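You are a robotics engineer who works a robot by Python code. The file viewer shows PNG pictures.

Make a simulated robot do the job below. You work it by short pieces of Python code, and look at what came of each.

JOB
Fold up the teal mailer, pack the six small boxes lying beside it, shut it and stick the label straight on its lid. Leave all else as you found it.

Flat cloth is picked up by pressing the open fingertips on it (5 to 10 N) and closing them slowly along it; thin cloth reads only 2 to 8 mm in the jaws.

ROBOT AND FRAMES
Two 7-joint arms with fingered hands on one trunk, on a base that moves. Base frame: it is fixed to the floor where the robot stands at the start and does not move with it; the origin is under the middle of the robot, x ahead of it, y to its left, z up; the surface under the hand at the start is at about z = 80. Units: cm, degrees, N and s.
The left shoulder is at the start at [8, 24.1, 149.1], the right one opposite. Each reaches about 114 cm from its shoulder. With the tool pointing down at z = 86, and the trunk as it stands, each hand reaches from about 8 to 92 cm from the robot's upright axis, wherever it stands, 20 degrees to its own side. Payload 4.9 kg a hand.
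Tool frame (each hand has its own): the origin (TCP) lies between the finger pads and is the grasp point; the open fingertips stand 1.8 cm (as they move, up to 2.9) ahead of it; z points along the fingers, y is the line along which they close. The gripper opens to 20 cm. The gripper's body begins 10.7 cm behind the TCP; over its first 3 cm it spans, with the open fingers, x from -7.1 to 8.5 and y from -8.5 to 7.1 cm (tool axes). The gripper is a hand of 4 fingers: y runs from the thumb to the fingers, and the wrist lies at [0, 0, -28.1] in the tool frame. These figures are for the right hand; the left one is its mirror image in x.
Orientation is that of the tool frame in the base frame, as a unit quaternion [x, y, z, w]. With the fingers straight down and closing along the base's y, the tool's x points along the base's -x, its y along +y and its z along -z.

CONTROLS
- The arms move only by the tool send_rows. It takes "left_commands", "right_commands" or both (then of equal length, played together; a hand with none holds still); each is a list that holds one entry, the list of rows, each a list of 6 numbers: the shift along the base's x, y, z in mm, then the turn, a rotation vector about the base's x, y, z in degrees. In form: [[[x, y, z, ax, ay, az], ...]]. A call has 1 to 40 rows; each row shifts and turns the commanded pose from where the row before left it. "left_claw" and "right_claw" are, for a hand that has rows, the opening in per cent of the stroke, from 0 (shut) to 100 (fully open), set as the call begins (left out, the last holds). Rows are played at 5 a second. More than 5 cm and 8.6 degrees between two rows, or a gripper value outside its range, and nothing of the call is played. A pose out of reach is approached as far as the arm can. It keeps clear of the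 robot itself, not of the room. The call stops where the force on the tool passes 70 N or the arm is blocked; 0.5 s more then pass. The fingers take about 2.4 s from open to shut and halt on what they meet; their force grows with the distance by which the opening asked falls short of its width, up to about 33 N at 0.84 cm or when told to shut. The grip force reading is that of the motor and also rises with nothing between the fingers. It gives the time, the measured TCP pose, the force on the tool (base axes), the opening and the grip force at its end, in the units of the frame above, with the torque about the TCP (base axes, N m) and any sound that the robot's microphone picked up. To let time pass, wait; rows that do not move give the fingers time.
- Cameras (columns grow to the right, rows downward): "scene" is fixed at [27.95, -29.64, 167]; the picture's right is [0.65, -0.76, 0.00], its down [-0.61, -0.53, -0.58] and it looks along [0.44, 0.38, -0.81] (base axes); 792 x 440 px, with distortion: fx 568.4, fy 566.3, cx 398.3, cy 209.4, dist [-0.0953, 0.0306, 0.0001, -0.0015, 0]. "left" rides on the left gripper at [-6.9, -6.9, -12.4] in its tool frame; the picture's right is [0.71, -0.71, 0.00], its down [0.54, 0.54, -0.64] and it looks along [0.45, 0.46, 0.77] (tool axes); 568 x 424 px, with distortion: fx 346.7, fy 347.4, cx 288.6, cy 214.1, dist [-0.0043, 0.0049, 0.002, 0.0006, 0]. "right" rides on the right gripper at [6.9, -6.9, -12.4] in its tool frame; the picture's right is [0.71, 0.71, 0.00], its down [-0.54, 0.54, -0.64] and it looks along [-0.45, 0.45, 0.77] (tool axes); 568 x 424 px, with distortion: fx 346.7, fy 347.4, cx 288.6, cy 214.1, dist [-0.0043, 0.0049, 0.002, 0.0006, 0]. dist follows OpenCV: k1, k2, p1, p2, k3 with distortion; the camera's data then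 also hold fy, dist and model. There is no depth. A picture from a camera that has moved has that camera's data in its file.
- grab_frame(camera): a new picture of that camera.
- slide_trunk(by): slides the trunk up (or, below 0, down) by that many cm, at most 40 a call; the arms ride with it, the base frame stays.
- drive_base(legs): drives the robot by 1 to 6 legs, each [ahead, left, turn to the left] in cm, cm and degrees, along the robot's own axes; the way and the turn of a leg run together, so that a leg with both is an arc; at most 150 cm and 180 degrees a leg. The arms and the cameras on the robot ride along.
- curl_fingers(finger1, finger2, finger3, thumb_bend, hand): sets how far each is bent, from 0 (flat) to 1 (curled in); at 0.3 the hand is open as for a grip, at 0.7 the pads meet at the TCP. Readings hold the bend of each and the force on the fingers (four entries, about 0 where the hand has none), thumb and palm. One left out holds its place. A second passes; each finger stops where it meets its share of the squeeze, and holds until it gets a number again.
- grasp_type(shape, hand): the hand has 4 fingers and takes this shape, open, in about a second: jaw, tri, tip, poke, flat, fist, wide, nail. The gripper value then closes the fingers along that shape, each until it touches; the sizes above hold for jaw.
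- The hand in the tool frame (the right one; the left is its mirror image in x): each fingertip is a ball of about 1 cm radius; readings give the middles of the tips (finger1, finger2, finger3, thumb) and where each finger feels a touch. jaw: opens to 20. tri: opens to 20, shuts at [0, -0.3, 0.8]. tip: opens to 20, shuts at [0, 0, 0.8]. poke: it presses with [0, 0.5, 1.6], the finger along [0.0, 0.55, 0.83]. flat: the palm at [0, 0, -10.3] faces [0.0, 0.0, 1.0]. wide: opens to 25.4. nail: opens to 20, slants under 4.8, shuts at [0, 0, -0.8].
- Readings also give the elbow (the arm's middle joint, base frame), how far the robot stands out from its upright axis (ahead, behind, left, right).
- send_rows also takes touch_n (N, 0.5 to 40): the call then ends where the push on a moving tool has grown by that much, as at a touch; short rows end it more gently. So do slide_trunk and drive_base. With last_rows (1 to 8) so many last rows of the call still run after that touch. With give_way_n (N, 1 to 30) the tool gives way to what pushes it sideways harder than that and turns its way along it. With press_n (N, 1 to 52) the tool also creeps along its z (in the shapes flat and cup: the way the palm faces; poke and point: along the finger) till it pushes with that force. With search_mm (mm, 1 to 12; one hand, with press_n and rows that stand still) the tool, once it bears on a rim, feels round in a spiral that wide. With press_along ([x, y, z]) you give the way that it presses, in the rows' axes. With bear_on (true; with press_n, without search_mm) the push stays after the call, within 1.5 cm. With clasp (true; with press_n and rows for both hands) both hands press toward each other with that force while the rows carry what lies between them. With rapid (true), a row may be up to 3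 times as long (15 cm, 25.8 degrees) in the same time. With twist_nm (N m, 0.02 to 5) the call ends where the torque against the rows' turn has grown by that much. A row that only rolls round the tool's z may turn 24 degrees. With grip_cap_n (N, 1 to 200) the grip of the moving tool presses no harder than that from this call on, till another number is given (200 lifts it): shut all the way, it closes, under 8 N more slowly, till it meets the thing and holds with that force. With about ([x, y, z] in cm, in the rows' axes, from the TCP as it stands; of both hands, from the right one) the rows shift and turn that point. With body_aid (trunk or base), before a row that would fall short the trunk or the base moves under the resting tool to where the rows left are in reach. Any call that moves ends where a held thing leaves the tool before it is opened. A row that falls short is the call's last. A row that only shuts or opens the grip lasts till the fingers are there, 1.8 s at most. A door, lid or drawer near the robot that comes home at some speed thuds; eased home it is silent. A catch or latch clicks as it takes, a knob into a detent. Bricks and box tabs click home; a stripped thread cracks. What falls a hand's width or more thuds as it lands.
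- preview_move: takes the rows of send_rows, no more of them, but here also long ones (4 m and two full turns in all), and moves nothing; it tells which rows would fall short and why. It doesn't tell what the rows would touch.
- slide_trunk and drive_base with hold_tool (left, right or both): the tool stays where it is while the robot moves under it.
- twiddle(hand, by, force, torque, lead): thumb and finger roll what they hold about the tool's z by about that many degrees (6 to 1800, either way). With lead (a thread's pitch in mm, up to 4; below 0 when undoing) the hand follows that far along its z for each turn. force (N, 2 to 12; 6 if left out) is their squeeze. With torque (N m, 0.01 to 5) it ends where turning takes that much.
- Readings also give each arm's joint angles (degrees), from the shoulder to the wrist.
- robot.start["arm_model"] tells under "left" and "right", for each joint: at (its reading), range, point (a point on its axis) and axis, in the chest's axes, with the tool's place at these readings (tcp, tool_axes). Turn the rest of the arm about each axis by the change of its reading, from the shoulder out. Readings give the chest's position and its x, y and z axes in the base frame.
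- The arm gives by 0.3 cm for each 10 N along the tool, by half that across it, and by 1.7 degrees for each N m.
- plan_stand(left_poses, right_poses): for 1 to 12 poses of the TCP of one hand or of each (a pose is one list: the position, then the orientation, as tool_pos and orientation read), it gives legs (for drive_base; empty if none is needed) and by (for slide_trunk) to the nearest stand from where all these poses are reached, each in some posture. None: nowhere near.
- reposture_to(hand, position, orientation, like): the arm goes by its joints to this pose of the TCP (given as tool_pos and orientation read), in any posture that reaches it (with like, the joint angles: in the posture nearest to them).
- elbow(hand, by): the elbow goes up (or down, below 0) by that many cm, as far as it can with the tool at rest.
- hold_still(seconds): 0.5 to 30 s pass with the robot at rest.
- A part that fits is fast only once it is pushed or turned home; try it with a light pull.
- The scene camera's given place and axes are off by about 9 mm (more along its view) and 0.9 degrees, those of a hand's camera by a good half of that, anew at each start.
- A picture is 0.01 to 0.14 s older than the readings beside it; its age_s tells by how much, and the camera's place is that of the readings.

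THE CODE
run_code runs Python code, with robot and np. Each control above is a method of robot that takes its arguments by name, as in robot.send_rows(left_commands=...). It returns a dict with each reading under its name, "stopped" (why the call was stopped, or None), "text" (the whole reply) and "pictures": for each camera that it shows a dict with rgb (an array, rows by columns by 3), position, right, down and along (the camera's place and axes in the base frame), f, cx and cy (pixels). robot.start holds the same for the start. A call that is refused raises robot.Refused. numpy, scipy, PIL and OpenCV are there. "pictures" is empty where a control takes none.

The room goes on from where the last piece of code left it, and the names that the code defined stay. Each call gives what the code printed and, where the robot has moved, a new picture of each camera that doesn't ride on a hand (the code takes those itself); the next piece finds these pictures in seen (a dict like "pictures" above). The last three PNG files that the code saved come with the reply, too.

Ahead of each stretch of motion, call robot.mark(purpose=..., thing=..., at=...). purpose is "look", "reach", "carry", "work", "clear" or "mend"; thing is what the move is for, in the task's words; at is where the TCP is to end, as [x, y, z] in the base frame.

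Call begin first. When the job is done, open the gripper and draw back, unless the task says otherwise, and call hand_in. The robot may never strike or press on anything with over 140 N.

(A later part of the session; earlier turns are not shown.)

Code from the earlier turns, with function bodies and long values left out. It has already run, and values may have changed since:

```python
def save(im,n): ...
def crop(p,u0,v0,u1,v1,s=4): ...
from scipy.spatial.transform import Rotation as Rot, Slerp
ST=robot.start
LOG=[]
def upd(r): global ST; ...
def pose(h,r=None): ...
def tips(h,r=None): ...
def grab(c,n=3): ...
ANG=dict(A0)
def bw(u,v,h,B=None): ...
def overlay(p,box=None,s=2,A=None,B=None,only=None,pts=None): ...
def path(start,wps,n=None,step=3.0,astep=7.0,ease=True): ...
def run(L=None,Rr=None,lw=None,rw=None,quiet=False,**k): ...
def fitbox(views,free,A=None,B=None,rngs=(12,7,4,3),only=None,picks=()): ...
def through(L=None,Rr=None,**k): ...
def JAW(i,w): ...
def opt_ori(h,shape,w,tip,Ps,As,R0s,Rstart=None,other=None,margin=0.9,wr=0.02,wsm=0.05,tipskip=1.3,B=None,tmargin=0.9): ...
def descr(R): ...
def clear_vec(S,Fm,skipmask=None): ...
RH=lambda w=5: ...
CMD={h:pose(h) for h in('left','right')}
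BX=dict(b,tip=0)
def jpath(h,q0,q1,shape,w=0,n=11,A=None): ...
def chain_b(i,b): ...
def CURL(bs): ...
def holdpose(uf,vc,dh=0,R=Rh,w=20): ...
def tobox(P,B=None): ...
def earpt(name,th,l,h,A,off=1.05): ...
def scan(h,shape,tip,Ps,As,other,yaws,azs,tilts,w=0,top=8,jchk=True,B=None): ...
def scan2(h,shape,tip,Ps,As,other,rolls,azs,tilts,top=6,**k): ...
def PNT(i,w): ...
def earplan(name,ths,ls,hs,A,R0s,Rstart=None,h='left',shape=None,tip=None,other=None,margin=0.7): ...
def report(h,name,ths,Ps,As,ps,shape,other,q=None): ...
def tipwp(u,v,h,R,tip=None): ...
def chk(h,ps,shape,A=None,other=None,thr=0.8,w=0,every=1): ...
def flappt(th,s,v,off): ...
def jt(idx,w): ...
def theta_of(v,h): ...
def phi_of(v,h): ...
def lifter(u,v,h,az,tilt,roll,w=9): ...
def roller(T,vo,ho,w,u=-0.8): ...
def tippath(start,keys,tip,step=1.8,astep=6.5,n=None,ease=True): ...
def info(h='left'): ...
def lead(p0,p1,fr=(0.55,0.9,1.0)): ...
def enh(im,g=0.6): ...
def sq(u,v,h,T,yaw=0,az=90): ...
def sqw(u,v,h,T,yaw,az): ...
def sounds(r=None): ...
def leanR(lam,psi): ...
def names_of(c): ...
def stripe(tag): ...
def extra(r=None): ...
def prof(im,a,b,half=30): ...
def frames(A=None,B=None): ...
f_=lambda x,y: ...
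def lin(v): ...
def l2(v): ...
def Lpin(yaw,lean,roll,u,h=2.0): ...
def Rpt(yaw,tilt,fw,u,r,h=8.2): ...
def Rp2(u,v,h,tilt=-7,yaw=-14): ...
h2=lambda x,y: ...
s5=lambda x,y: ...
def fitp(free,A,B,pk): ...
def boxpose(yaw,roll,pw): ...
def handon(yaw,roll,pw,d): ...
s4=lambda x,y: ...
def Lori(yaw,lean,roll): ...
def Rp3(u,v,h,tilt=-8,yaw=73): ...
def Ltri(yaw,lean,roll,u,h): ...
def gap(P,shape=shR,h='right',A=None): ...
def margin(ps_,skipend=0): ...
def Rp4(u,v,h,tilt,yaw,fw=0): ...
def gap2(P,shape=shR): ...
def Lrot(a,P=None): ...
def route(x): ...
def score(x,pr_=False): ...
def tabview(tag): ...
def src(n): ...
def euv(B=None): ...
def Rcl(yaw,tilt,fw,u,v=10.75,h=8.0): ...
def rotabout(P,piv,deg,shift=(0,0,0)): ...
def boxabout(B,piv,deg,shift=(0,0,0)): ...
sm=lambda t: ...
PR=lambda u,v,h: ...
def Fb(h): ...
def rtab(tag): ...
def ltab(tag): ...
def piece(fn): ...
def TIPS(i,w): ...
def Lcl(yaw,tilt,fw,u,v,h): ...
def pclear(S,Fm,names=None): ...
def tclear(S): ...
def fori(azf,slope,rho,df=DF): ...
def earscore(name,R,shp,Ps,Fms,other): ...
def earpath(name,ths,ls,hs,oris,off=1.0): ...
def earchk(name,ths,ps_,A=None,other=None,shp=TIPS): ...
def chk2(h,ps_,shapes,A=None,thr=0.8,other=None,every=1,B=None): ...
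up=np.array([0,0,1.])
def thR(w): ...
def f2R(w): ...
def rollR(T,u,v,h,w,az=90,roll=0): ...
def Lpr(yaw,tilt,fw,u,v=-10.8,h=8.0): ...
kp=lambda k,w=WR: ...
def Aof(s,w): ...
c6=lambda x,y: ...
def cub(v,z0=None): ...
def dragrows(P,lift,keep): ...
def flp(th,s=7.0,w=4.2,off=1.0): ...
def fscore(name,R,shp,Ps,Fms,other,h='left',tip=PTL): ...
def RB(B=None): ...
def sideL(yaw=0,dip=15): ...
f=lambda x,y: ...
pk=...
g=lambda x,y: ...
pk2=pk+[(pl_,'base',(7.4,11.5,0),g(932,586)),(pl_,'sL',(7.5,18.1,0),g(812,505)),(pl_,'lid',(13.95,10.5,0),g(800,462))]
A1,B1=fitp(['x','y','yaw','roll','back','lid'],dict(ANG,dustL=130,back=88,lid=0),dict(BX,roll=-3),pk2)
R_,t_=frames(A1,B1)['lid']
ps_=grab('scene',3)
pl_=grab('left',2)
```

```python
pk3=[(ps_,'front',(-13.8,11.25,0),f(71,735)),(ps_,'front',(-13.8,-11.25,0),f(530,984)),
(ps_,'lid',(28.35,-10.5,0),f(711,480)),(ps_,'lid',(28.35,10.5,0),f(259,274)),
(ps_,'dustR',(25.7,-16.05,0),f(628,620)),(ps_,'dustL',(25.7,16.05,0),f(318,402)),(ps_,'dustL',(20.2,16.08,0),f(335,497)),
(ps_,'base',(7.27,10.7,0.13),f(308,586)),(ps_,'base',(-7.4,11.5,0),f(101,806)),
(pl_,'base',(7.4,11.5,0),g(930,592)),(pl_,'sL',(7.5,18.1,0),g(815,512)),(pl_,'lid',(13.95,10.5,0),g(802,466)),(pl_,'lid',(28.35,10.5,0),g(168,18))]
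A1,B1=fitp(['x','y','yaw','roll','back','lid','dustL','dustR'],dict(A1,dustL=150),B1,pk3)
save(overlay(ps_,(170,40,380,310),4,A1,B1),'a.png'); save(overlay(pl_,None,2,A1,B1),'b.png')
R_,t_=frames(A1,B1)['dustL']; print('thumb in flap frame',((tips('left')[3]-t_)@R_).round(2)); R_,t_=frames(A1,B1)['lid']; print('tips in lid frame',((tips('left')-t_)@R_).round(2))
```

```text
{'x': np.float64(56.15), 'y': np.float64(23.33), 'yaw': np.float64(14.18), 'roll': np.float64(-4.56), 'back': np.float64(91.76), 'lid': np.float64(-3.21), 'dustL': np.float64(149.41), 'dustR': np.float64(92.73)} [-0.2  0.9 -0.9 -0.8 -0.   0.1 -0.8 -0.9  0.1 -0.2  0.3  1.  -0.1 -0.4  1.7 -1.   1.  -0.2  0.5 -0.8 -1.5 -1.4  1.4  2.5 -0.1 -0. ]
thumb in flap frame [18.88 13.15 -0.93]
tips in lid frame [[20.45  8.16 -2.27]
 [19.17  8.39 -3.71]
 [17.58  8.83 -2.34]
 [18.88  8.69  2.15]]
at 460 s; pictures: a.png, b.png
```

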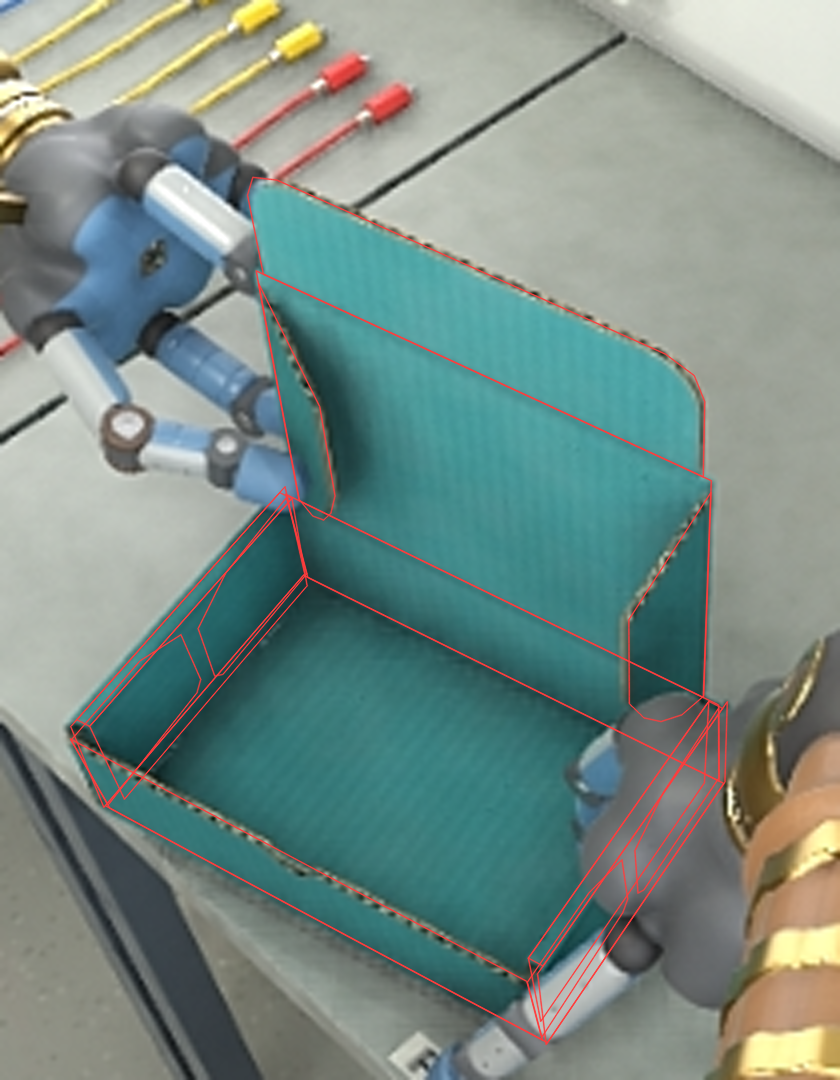

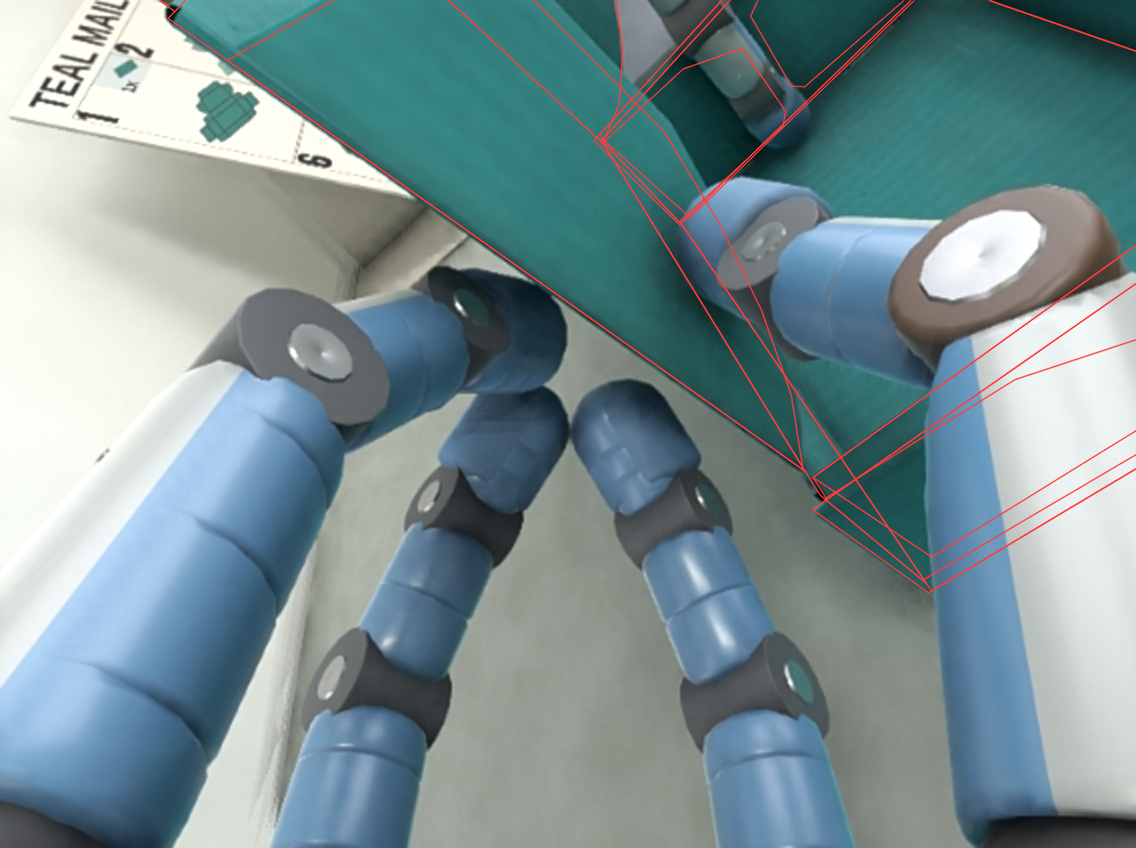

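```python
r=upd(robot.curl_fingers(thumb_bend=0.668,hand='left')); info('left'); print(ST['left_bend'],ST['left_fingertips'],ST['left_touch'])
ps_=grab('scene',3); pl_=grab('left',2)
save(enh(crop(ps_,170,40,380,310,4),0.7),'a.png'); save(enh(crop(pl_,0,0,568,424,2),0.8),'b.png')
```

```text
460.8 stop None w 2.1 F [-2.0, 1.2, 0.2] ff [0.0, 0.1, 0.0, 0.1, 3.0, 0.0] tips [[8.53, 7.48, 14.5], [9.92, 7.91, 13.21], [8.47, 8.37, 11.69], [5.29, 7.65, 13.04]] | other [-1.4, -2.4, 31.1] [2.6, 30.5, 1.7, 0.1, 28.5, 0.0]
[0.68, 0.68, 0.68, 0.64] [[-1.42, 0.06, 0.95], [-0.05, 1.43, 0.8], [1.52, -0.03, 0.81], [0.01, -3.18, 1.33]] [None, None, None, [0.19, -2.39, 1.38]]
at 461 s; pictures: scene, a.png, b.png
```

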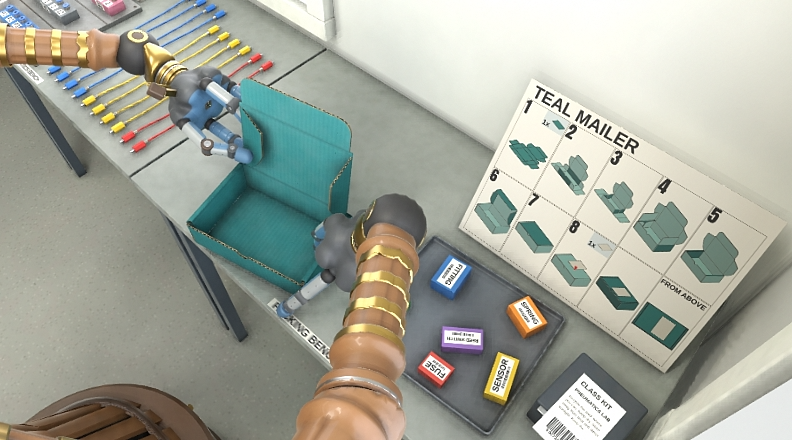

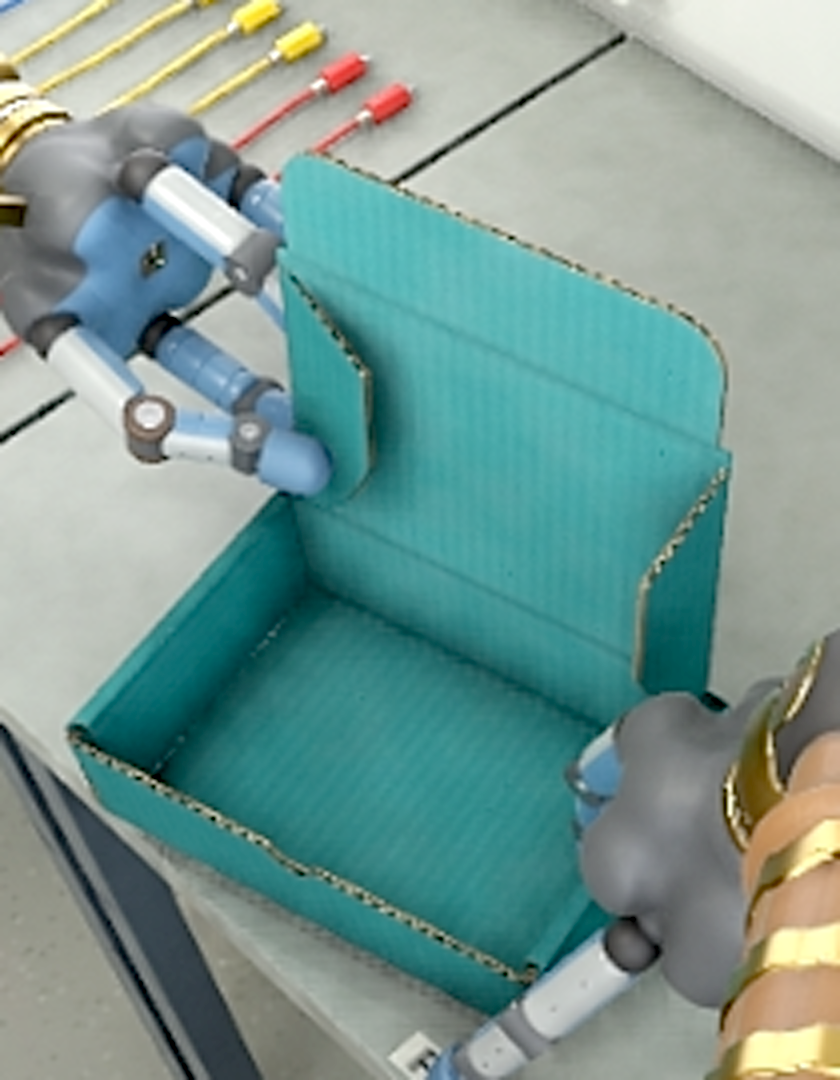

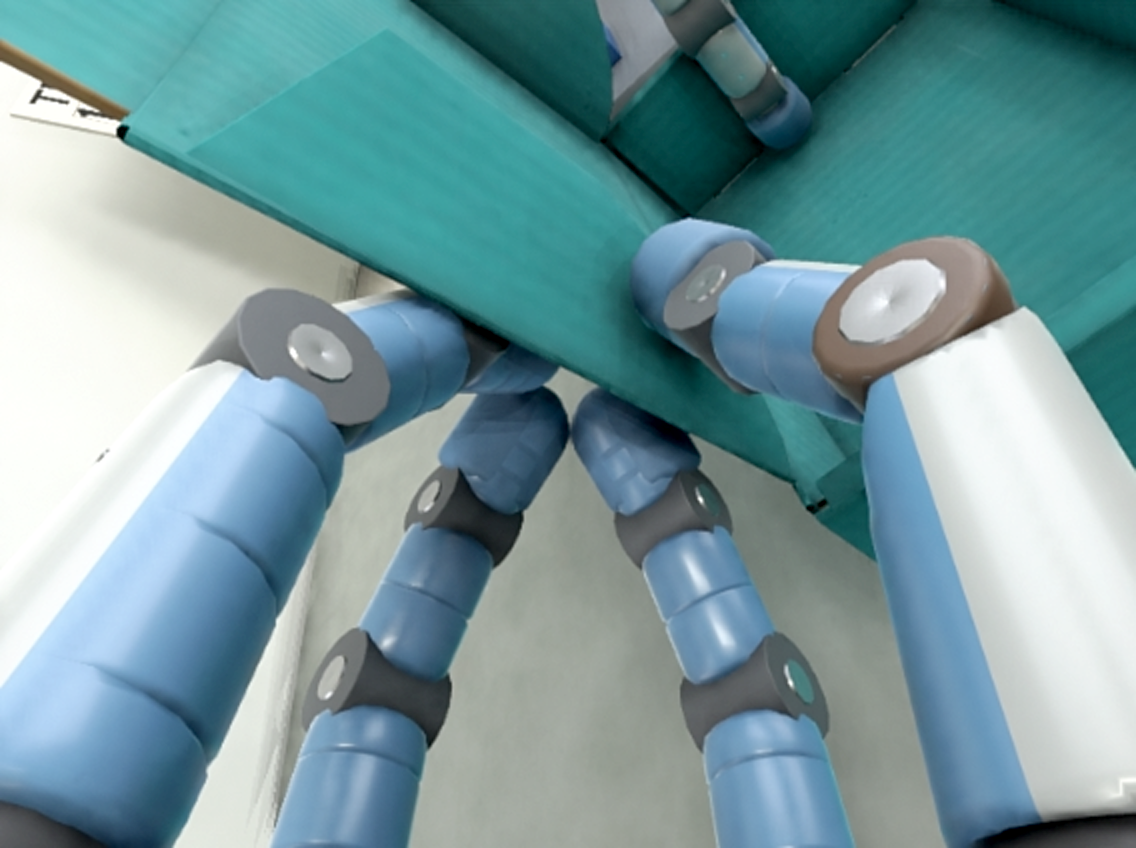

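```python
pk3=[(ps_,'front',(-13.8,11.25,0),f(71,735)),(ps_,'front',(-13.8,-11.25,0),f(530,984)),
(ps_,'lid',(28.35,-10.5,0),f(731,454)),(ps_,'lid',(28.35,10.5,0),f(281,252)),
(ps_,'dustR',(25.7,-16.05,0),f(644,588)),(ps_,'dustL',(25.7,16.05,0),f(367,375)),(ps_,'dustL',(20.2,16.08,0),f(370,466)),
(ps_,'base',(7.27,10.7,0.13),f(308,586)),(ps_,'base',(-7.4,11.5,0),f(101,806)),
(pl_,'sL',(7.5,18.1,0),g(810,515)),(pl_,'lid',(13.95,10.5,0),g(792,484)),(pl_,'lid',(28.35,10.5,0),g(120,135)),(pl_,'dustL',(25.7,16.05,-0.1),g(387,32))]
A1,B1=fitp(['x','y','yaw','roll','back','lid','dustL','dustR'],dict(A1,dustL=160),B1,pk3)
save(overlay(ps_,(170,40,380,310),4,A1,B1),'a.png'); save(overlay(pl_,None,2,A1,B1),'b.png')
R_,t_=frames(A1,B1)['dustL']; print('thumb in flap frame',((tips('left')[3]-t_)@R_).round(2)); R_,t_=frames(A1,B1)['lid']; print('tips in lid frame',((tips('left')-t_)@R_).round(2))
```

```text
{'x': np.float64(56.17), 'y': np.float64(23.33), 'yaw': np.float64(14.04), 'roll': np.float64(-4.67), 'back': np.float64(88.7), 'lid': np.float64(-4.95), 'dustL': np.float64(160.75), 'dustR': np.float64(94.33)} [-0.2  0.6 -0.9 -0.7  0.4  0.4  0.1 -1.2  0.2 -0.3 -0.6 -0.9  0.3  0.5  1.9 -1.2  1.  -0.5  0.5 -0.2  0.1  0.4  0.5 -0.1 -0.7 -0.3]
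thumb in flap frame [18.6  12.97 -0.89]
tips in lid frame [[20.43  8.24 -1.39]
 [19.27  8.48 -2.94]
 [17.57  8.9  -1.7 ]
 [18.6   8.46  1.65]]
at 461 s; pictures: a.png, b.png
```

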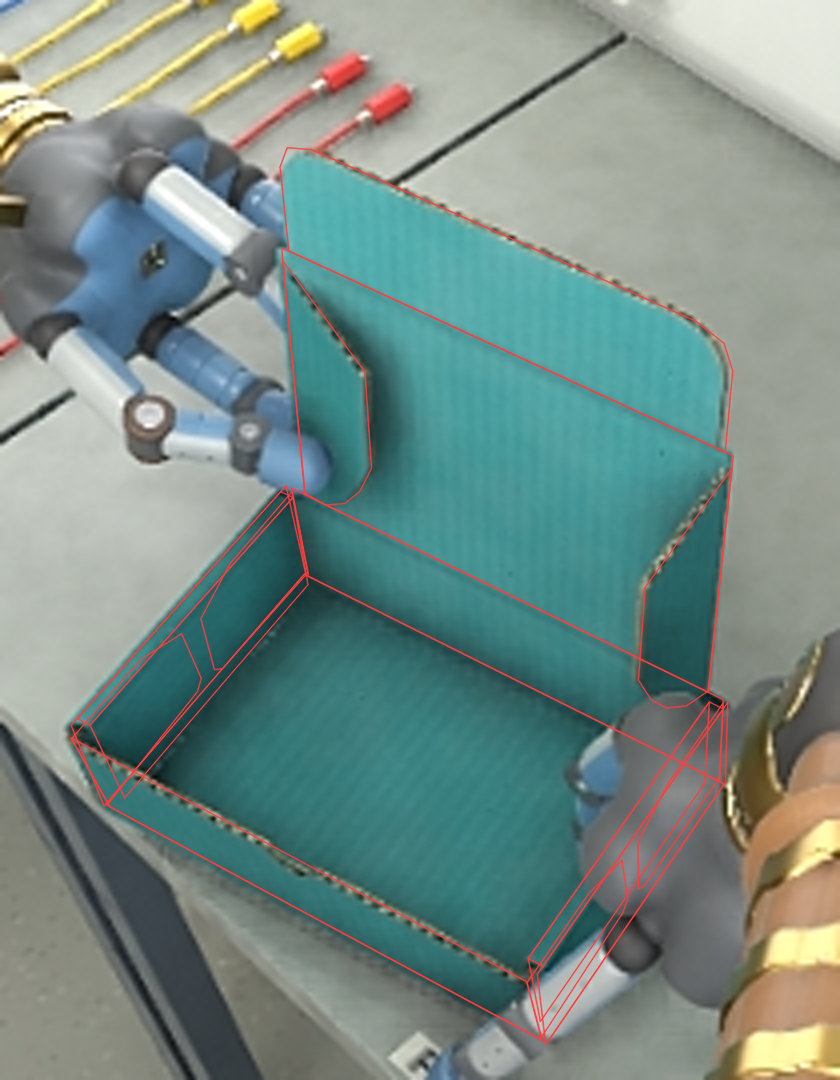

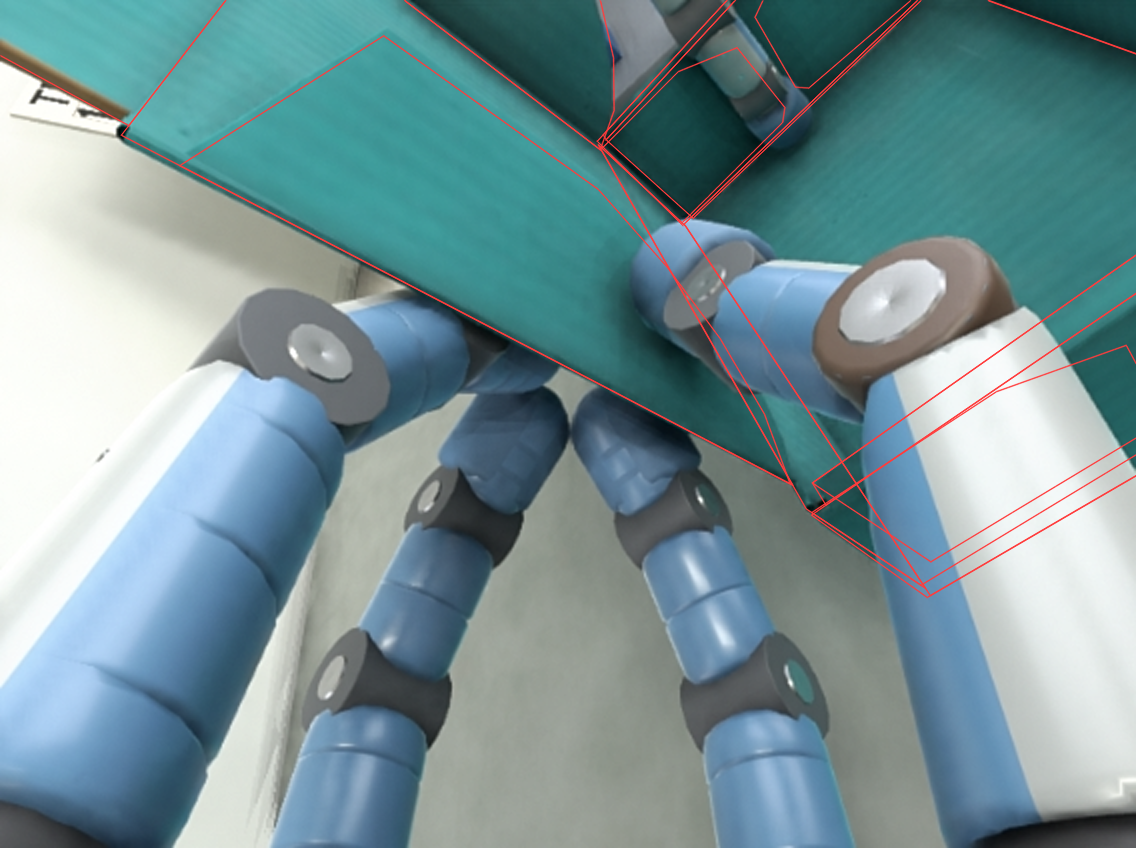

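```python
r=upd(robot.curl_fingers(thumb_bend=0.675,hand='left')); info('left'); print(ST['left_bend'],ST['left_fingertips'],ST['left_touch'])
ps2=grab('scene',3); pl2=grab('left',2)
save(np.hstack([enh(crop(ps_,220,70,290,180,8),0.7),enh(crop(ps2,220,70,290,180,8),0.7)]),'a.png'); save(overlay(pl2,None,2,A1,B1),'b.png')
```

```text
462.1 stop None w 1.05 F [-1.5, -1.9, 0.1] ff [9.7, 0.0, 4.4, 0.0, 15.5, 0.0] tips [[8.66, 7.57, 14.63], [9.99, 7.81, 13.07], [8.54, 8.21, 11.78], [6.49, 7.87, 13.04]] | other [-1.0, -0.5, 29.1] [3.3, 31.6, 2.5, 0.1, 25.3, 0.1]
[0.69, 0.68, 0.68, 0.67] [[-1.54, 0.24, 0.67], [0.03, 1.57, 0.76], [1.38, 0.12, 0.78], [0.07, -1.92, 0.9]] [[-3.7, -0.66, -1.34], None, [1.51, -0.68, 0.77], [-0.06, -1.17, 0.94]]
at 462 s; pictures: scene, a.png, b.png
```

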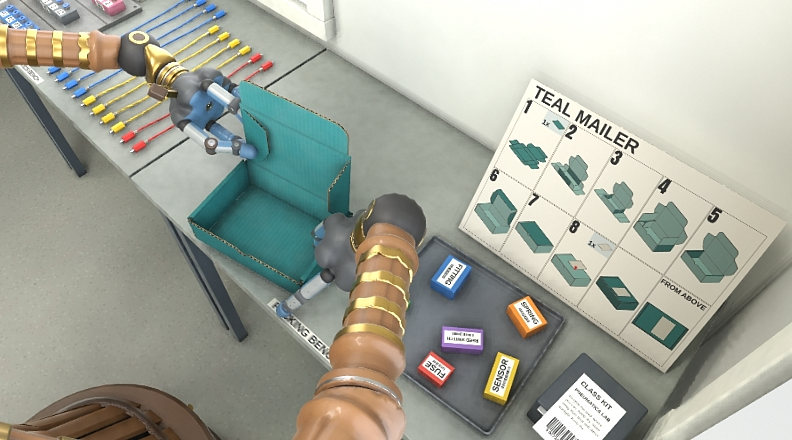

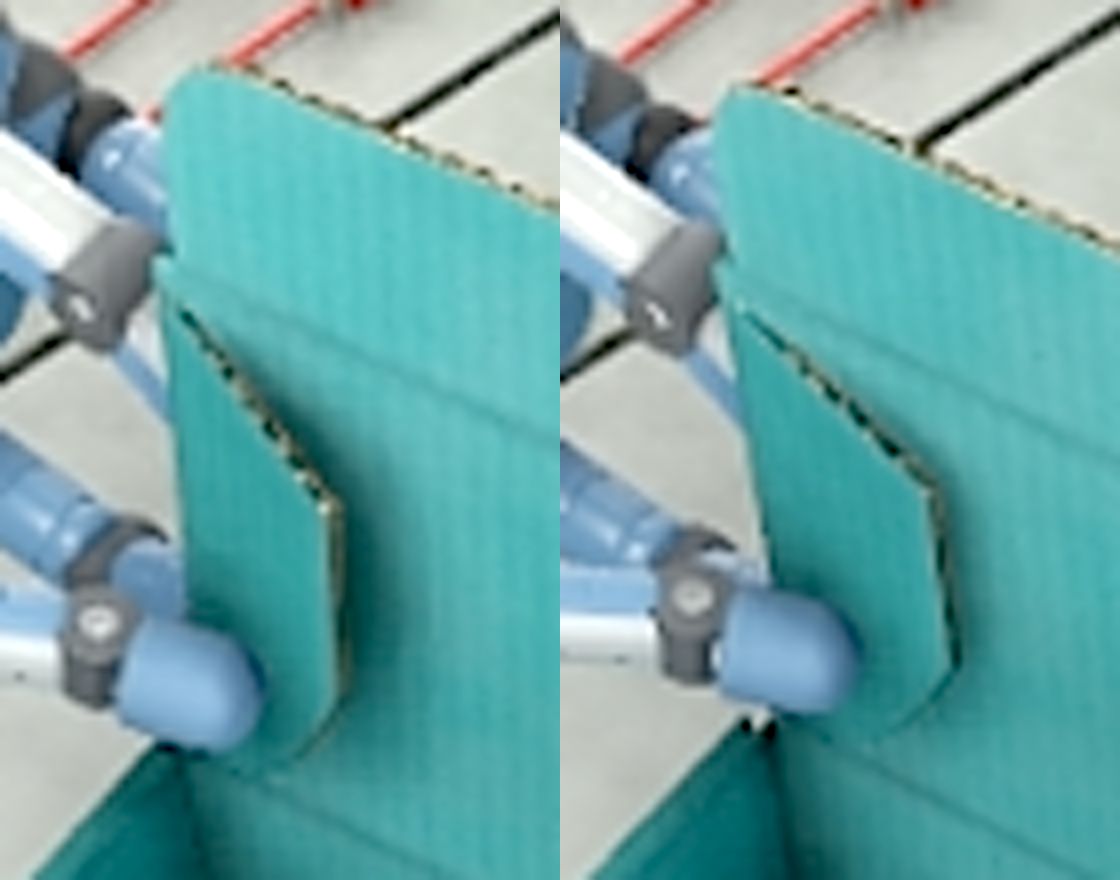

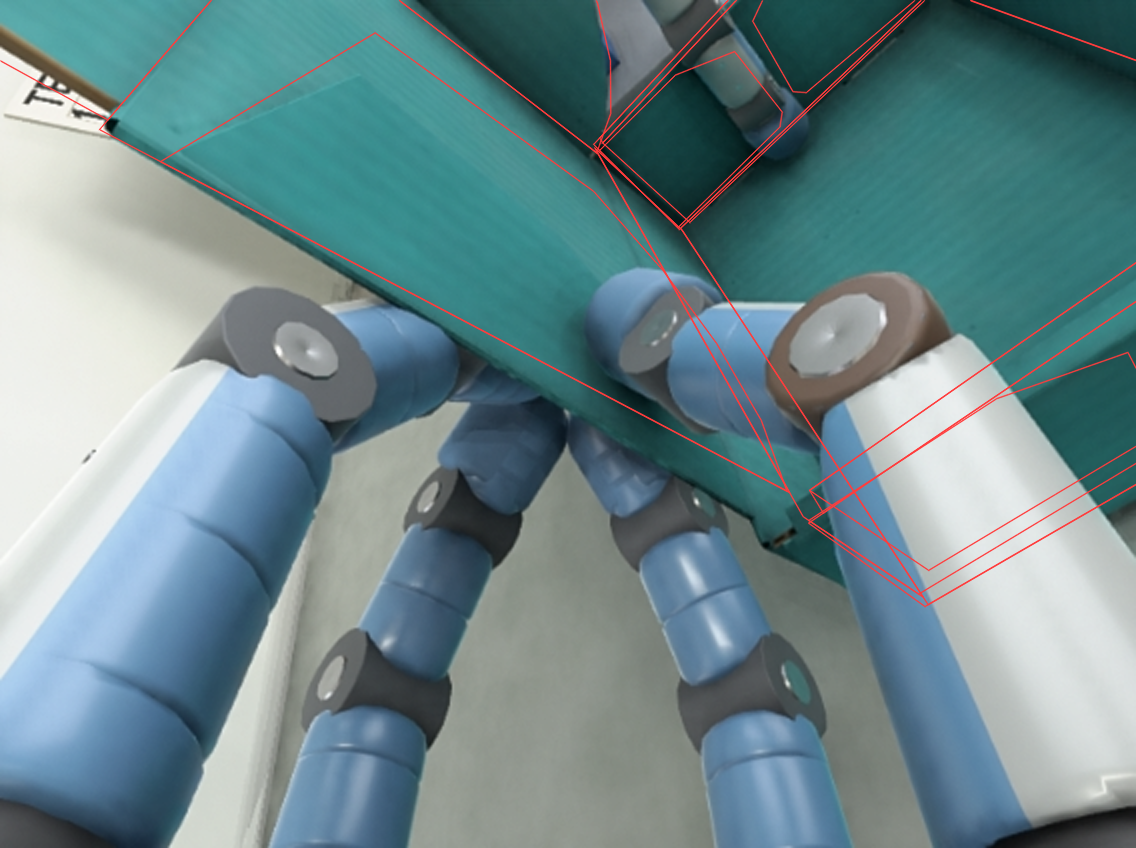

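```python
ps_=ps2; pl_=pl2
save(enh(crop(ps_,170,40,380,310,4),0.7),'a.png')
pr_=grab('right',2); save(overlay(pr_,None,2,A1,B1),'b.png')
print(ST['right_wrist_force'],ST['right_wrist_torque'],ST['right_touch'], tobox(tips('right'),B1).round(2))
```

```text
[-1.0, -0.5, 29.1] [0.47, 0.17, 0.05] [[12.43, -0.52, 1.24], [0.17, 1.78, 0.88], [-12.28, -0.49, 1.36], [0.19, 0.88, 0.26]] [[-10.57  -9.36   0.78]
 [  1.02 -10.09   1.44]
 [ 12.05 -15.12   0.76]
 [  0.74 -12.25   1.47]]
at 462 s; pictures: a.png, b.png
```

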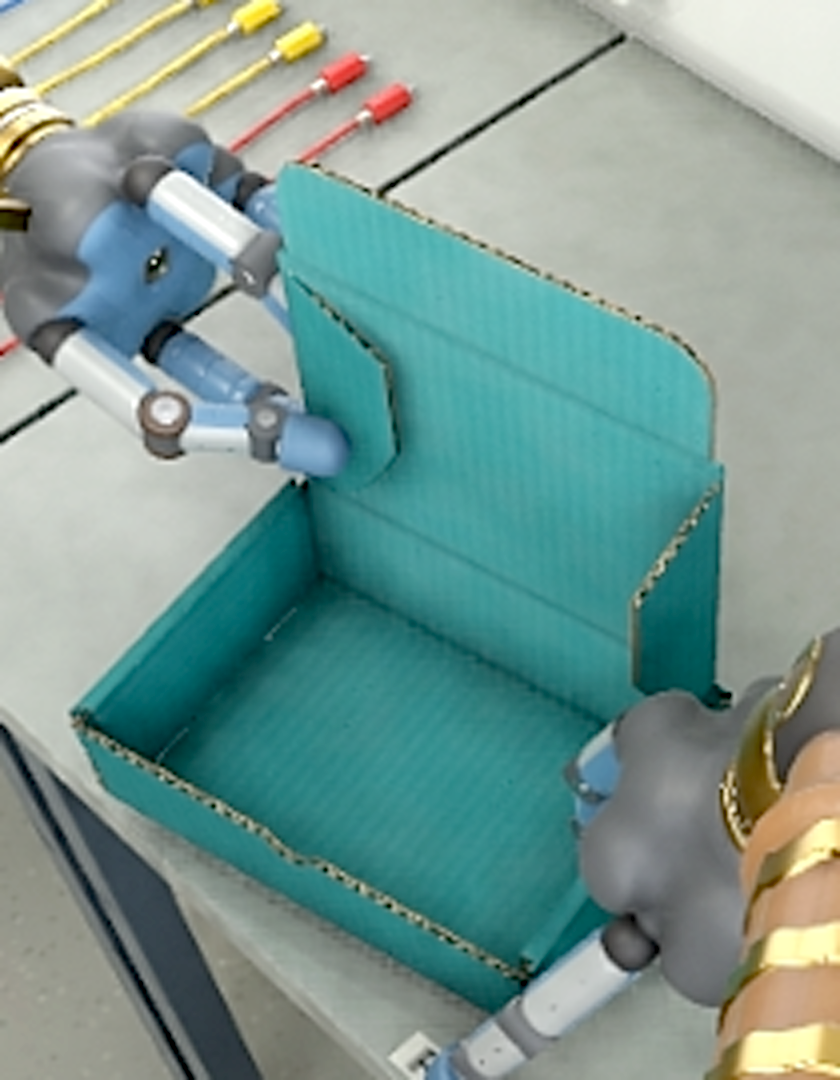

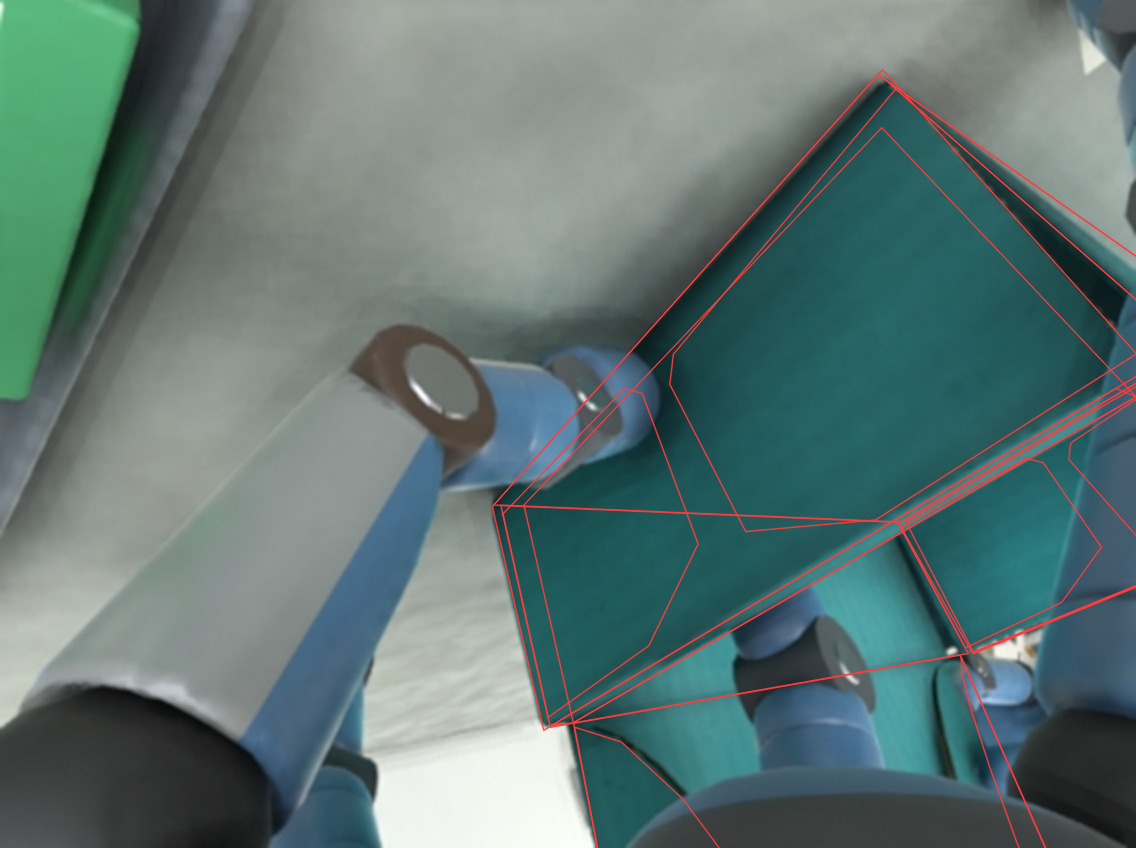

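```python
pk3=[(ps_,'front',(-13.8,11.25,0),f(76,722)),(ps_,'front',(-13.8,-11.25,0),f(522,976)),
(ps_,'lid',(28.35,-10.5,0),f(722,466)),(ps_,'lid',(28.35,10.5,0),f(280,252)),
(ps_,'dustR',(25.7,-16.05,0),f(636,601)),(ps_,'dustL',(25.7,16.05,0),f(387,364)),(ps_,'dustL',(20.2,16.08,0),f(396,452)),
(ps_,'base',(7.27,10.7,0.13),f(320,576)),(ps_,'base',(-7.4,11.5,0),f(107,793)),
(pl_,'lid',(13.95,10.5,0),g(750,520)),(pl_,'lid',(28.35,10.5,0),g(108,128)),(pl_,'dustL',(25.7,16.05,-0.1),g(358,76)),(pr_,'base',(-7.4,-11.5,0),g(886,79)),(pr_,'base',(7.4,-11.5,0),g(492,500))]
A1,B1=fitp(['x','y','yaw','roll','back','lid','dustL','dustR'],dict(A1,dustL=175),B1,pk3)
save(overlay(ps_,(170,40,380,310),4,A1,B1),'a.png')
print(tobox(tips('right'),B1).round(2)); print(CMD['left'][0]-pose('left')[0]); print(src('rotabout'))
```

```text
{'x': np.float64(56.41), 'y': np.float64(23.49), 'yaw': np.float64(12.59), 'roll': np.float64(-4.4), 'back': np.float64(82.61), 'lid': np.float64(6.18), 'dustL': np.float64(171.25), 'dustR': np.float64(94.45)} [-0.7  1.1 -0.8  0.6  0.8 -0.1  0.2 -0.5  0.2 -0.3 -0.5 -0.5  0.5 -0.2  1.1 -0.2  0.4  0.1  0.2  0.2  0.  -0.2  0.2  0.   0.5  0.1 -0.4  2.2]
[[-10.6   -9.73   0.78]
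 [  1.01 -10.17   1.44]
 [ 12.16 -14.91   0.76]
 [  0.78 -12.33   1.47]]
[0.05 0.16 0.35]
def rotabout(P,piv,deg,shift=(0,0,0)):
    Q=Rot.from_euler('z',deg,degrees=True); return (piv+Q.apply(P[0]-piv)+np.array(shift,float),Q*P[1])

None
at 462 s; pictures: a.png
```

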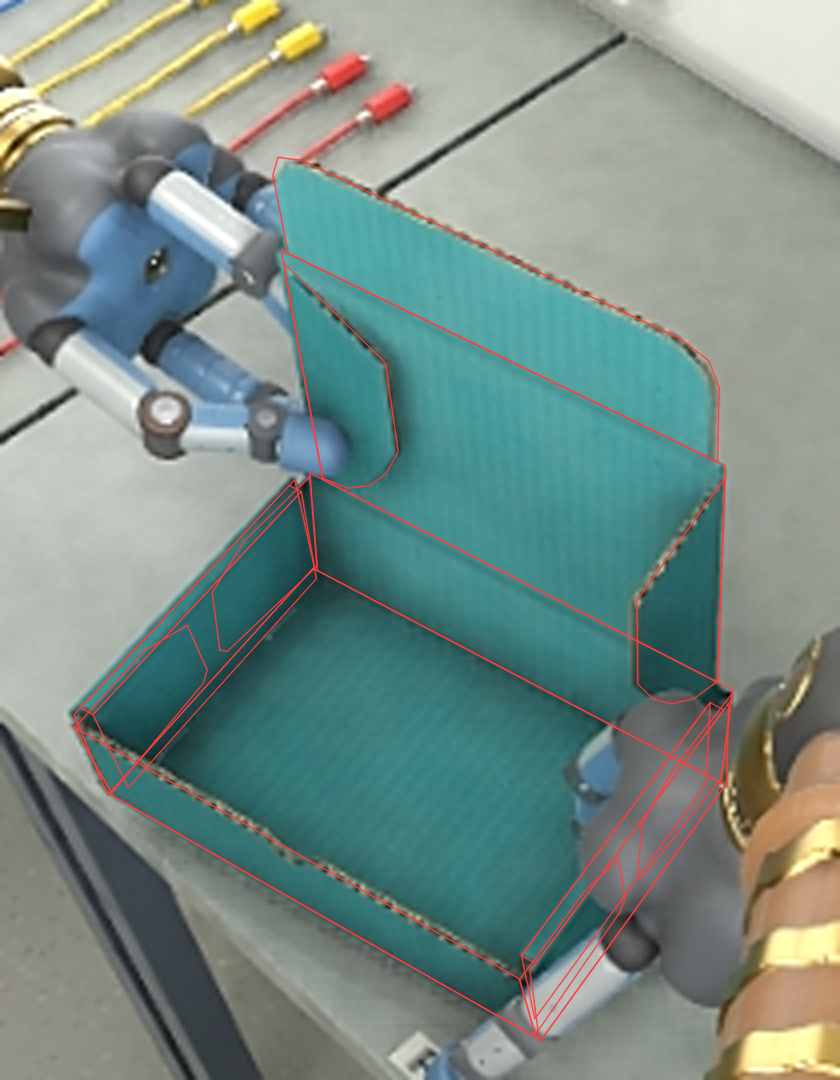

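```python
ANG.update({k:A1[k] for k in('back','lid','dustL')}); BX.update(B1)
eu,ev=euv(); piv=(tips('right')[1]+tips('right')[3])/2; edge=bw(0,-11.5,0)
p0,R0=CMD['left']; n=8; Lp=[]; CMD['right']=pose('right'); Rp=[]
for i in range(1,n+1):
    t=float(sm(np.clip((i-1)/(n-1),0,1))); Q=Rot.from_rotvec(-np.radians(4.1*t)*eu)
    q=(edge+Q.apply(p0-edge)-eu*0.3*t,Q*R0); Lp.append(rotabout(q,piv,-12.3*t))
    Rp.append((CMD['right'][0]+up*0.75*min(1,i/2),CMD['right'][1]))
print(Lp[-1][0]-p0)
robot.mark(purpose='mend',thing='teal mailer (set it square again)',at=[round(float(x),1) for x in Lp[-1][0]])
r=run(Lp,Rp,quiet=True); info('left'); info('right'); extra()
ps_=grab('scene',3); pl_=grab('left',2); pr_=grab('right',2)
A1,B1=fitbox([ps_,pl_,pr_],['x','y','yaw','roll','back','lid'],dict(ANG,back=85),dict(BX,x=58.8,y=23.8,yaw=0.3,roll=-0.3),rngs=(9,6,4,3))
save(overlay(ps_,(170,40,380,310),4,A1,B1),'a.png'); save(overlay(pl_,None,2,A1,B1),'b.png')
```

```text
[ 4.11 -0.37 -1.47]
464.1 stop None w 1.07 F [-2.7, -1.7, 0.0] ff [10.1, 0.0, 5.0, 0.0, 16.7, 0.1] tips [[13.17, 6.15, 13.35], [14.5, 5.97, 11.79], [13.17, 6.6, 10.46], [11.11, 6.84, 11.73]] | other [2.6, 1.9, 12.2] [1.3, 27.7, 0.6, 0.0, 25.2, 0.1]
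464.1 stop None w 0.78 F [2.6, 1.9, 12.2] ff [1.3, 27.7, 0.6, 0.0, 25.2, 0.1] tips [[-10.59, -9.43, 0.87], [1.27, -9.83, 1.61], [12.17, -14.65, 0.92], [0.8, -12.04, 1.61]] | other [-2.7, -1.7, 0.0] [10.1, 0.0, 5.0, 0.0, 16.7, 0.1]
   extra: []
{'x': (58.82, 0.04), 'y': (24.13, 0.04), 'yaw': (0.59, 0.2), 'roll': (-0.3, 0.1), 'back': (78.98, 0.81), 'lid': (11.95, 0.97)} [80, 15, 34] med 1.06
at 464 s; pictures: scene, a.png, b.png
```

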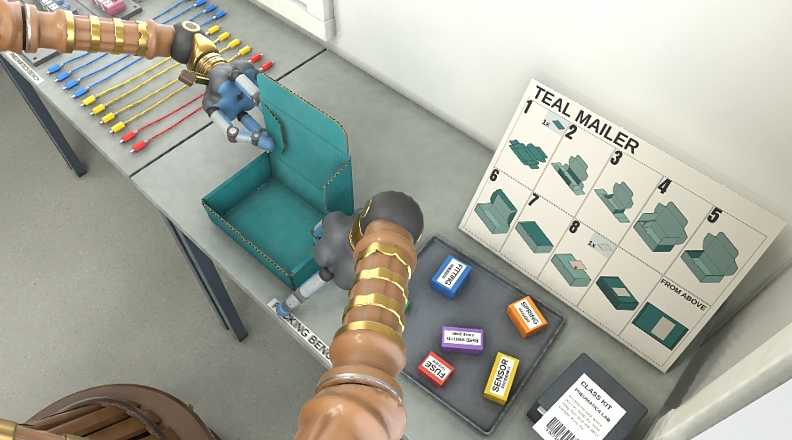

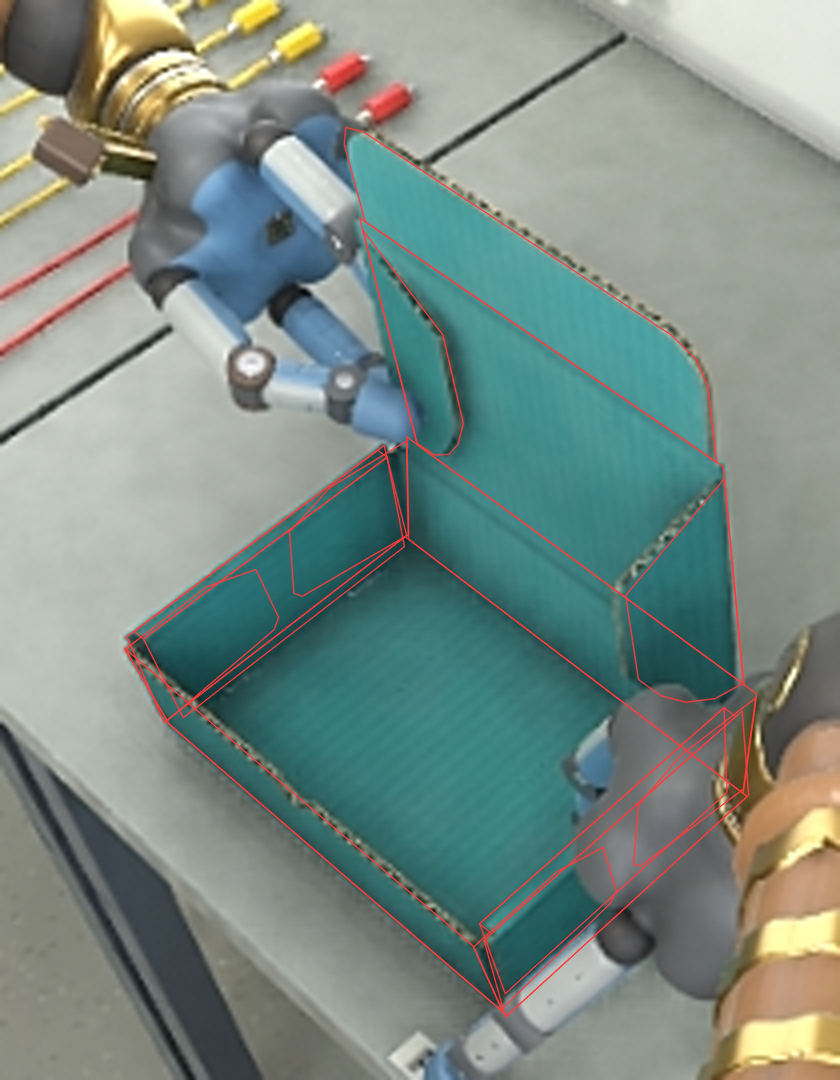

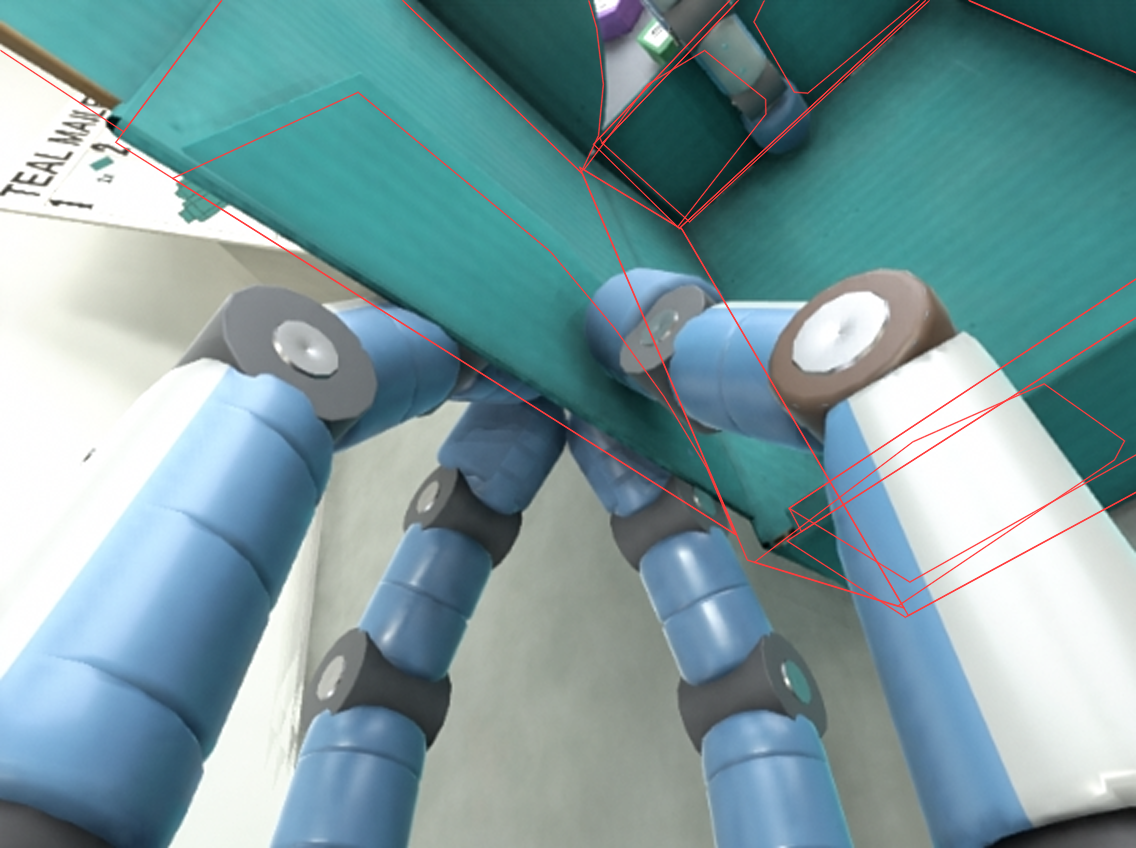

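```python
BX.update(x=58.8,y=24.0,yaw=0.6,roll=0); ANG.update(back=82,lid=8,dustL=171,dustR=93)
print([ (r['clock'],r['left_shape']) for r in LOG if isinstance(r,dict) and r.get('left_shape')!='fingers'][-4:])
eu,ev=euv(); p0,R0=CMD['left']; print(tobox(p0),descr(R0),descr(pose('right')[1]),tobox(pose('right')[0]))
Lout=path((p0,R0),[(p0+eu*0.3+ev*0.4,R0),(p0+eu*0.6+ev*4+up*1.0,R0),(p0+eu*0.6+ev*11+up*4,R0)],step=1.8)
print(len(Lout))
chk2('left',Lout,(JAW,8),dict(ANG,back=86,lid=0,dustL=96),0.6)
q0,Q0=pose('right')
Rout=path((q0,Q0),[(q0+up*0.8,Q0),(q0+up*4.5-eu*0.8,Q0),(q0+up*8.5-eu*1.8-ev*0.8,Q0),(q0+up*15-eu*2.5-ev*7,Q0)],step=2.4)
chk2('right',Rout,(TIPS,2.6),dict(ANG,back=86,lid=0,dustL=96),0.6)
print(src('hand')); print(ST['robot x, y, heading'], [ (k,ST[k]) for k in ST if 'stand' in k or 'chest' in k or 'trunk' in k])
```

```text
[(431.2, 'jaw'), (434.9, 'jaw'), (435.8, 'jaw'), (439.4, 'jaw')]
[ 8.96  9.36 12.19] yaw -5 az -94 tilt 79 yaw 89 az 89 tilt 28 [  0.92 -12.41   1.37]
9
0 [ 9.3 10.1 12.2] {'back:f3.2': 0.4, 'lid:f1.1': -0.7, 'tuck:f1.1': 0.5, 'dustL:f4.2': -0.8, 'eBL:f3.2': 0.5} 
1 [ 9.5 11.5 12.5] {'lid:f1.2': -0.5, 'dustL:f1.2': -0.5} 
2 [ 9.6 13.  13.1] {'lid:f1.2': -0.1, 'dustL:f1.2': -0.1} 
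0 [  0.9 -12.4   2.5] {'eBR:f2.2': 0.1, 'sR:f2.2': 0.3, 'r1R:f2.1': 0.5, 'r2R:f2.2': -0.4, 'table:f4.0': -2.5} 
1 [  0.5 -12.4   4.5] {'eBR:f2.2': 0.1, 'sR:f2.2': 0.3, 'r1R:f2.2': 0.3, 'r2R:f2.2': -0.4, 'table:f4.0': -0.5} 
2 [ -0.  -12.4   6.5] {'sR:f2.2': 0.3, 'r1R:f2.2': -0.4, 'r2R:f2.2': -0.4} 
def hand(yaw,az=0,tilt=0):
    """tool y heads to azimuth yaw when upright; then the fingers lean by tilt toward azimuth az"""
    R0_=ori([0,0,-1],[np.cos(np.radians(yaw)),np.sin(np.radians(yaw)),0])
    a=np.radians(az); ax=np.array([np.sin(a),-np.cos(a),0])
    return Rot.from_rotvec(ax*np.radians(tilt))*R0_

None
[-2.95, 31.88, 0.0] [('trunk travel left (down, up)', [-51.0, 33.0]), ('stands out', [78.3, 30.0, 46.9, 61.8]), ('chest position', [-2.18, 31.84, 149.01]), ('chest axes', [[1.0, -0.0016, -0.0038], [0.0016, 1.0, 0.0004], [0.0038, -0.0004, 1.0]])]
at 464 s; pictures: none, as the robot has not moved
```

```python
Lout=path((p0,R0),[(p0+eu*0.4+ev*0.3,R0),(p0+eu*1.2+ev*4+up*1.0,R0),(p0+eu*0.5+ev*12+up*5,R0)],step=1.9)
robot.mark(purpose='clear',thing='left dust flap of the teal mailer',at=[round(float(x),1) for x in Lout[-1][0]])
through(Lout,lw=9); info('left')
ps_=grab('scene',4); pl_=grab('left',2); pr_=grab('right',2)
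save(enh(crop(ps_,170,40,380,310,4),0.7),'a.png'); save(overlay(pl_,None,2,dict(ANG,back=85,lid=0,dustL=96)),'b.png')
```

```text
t 466.5 stopped: None
left pos [67.95 45.46 96.8 ] z [-0.07 -0.98 -0.19] y [ 1.   -0.07  0.  ] F [-0.3, -0.1, -0.9] w 8.86 jaw ff [0.0, 0.0, 0.1, 0.1, 0.0, 0.0]
   q [45.0, 48.9, -85.6, 50.7, 136.5, -79.4, -20.7] elb [32.42, 77.13, 119.94] tips [[67.8, 43.68, 101.96], [73.26, 44.24, 96.68], [67.97, 45.76, 91.24], [62.41, 44.96, 96.59]]
  + right_touch [[12.31, -0.44, 1.32], [0.21, 1.72, 0.8], [-11.87, -0.35, 1.44], [0.04, 0.89, 0.36]]
  + left joints allow a turn about the tool's z of [150.0, -200.0]
466.5 stop None w 8.86 F [-0.3, -0.1, -0.9] ff [0.0, 0.0, 0.1, 0.1, 0.0, 0.0] tips [[9.21, 19.58, 21.91], [14.67, 20.09, 16.63], [9.4, 21.66, 11.19], [3.83, 20.92, 16.54]] | other [3.2, 2.5, 12.5] [1.7, 26.7, 0.8, 0.1, 24.6, 0.0]
at 467 s; pictures: scene, a.png, b.png
```

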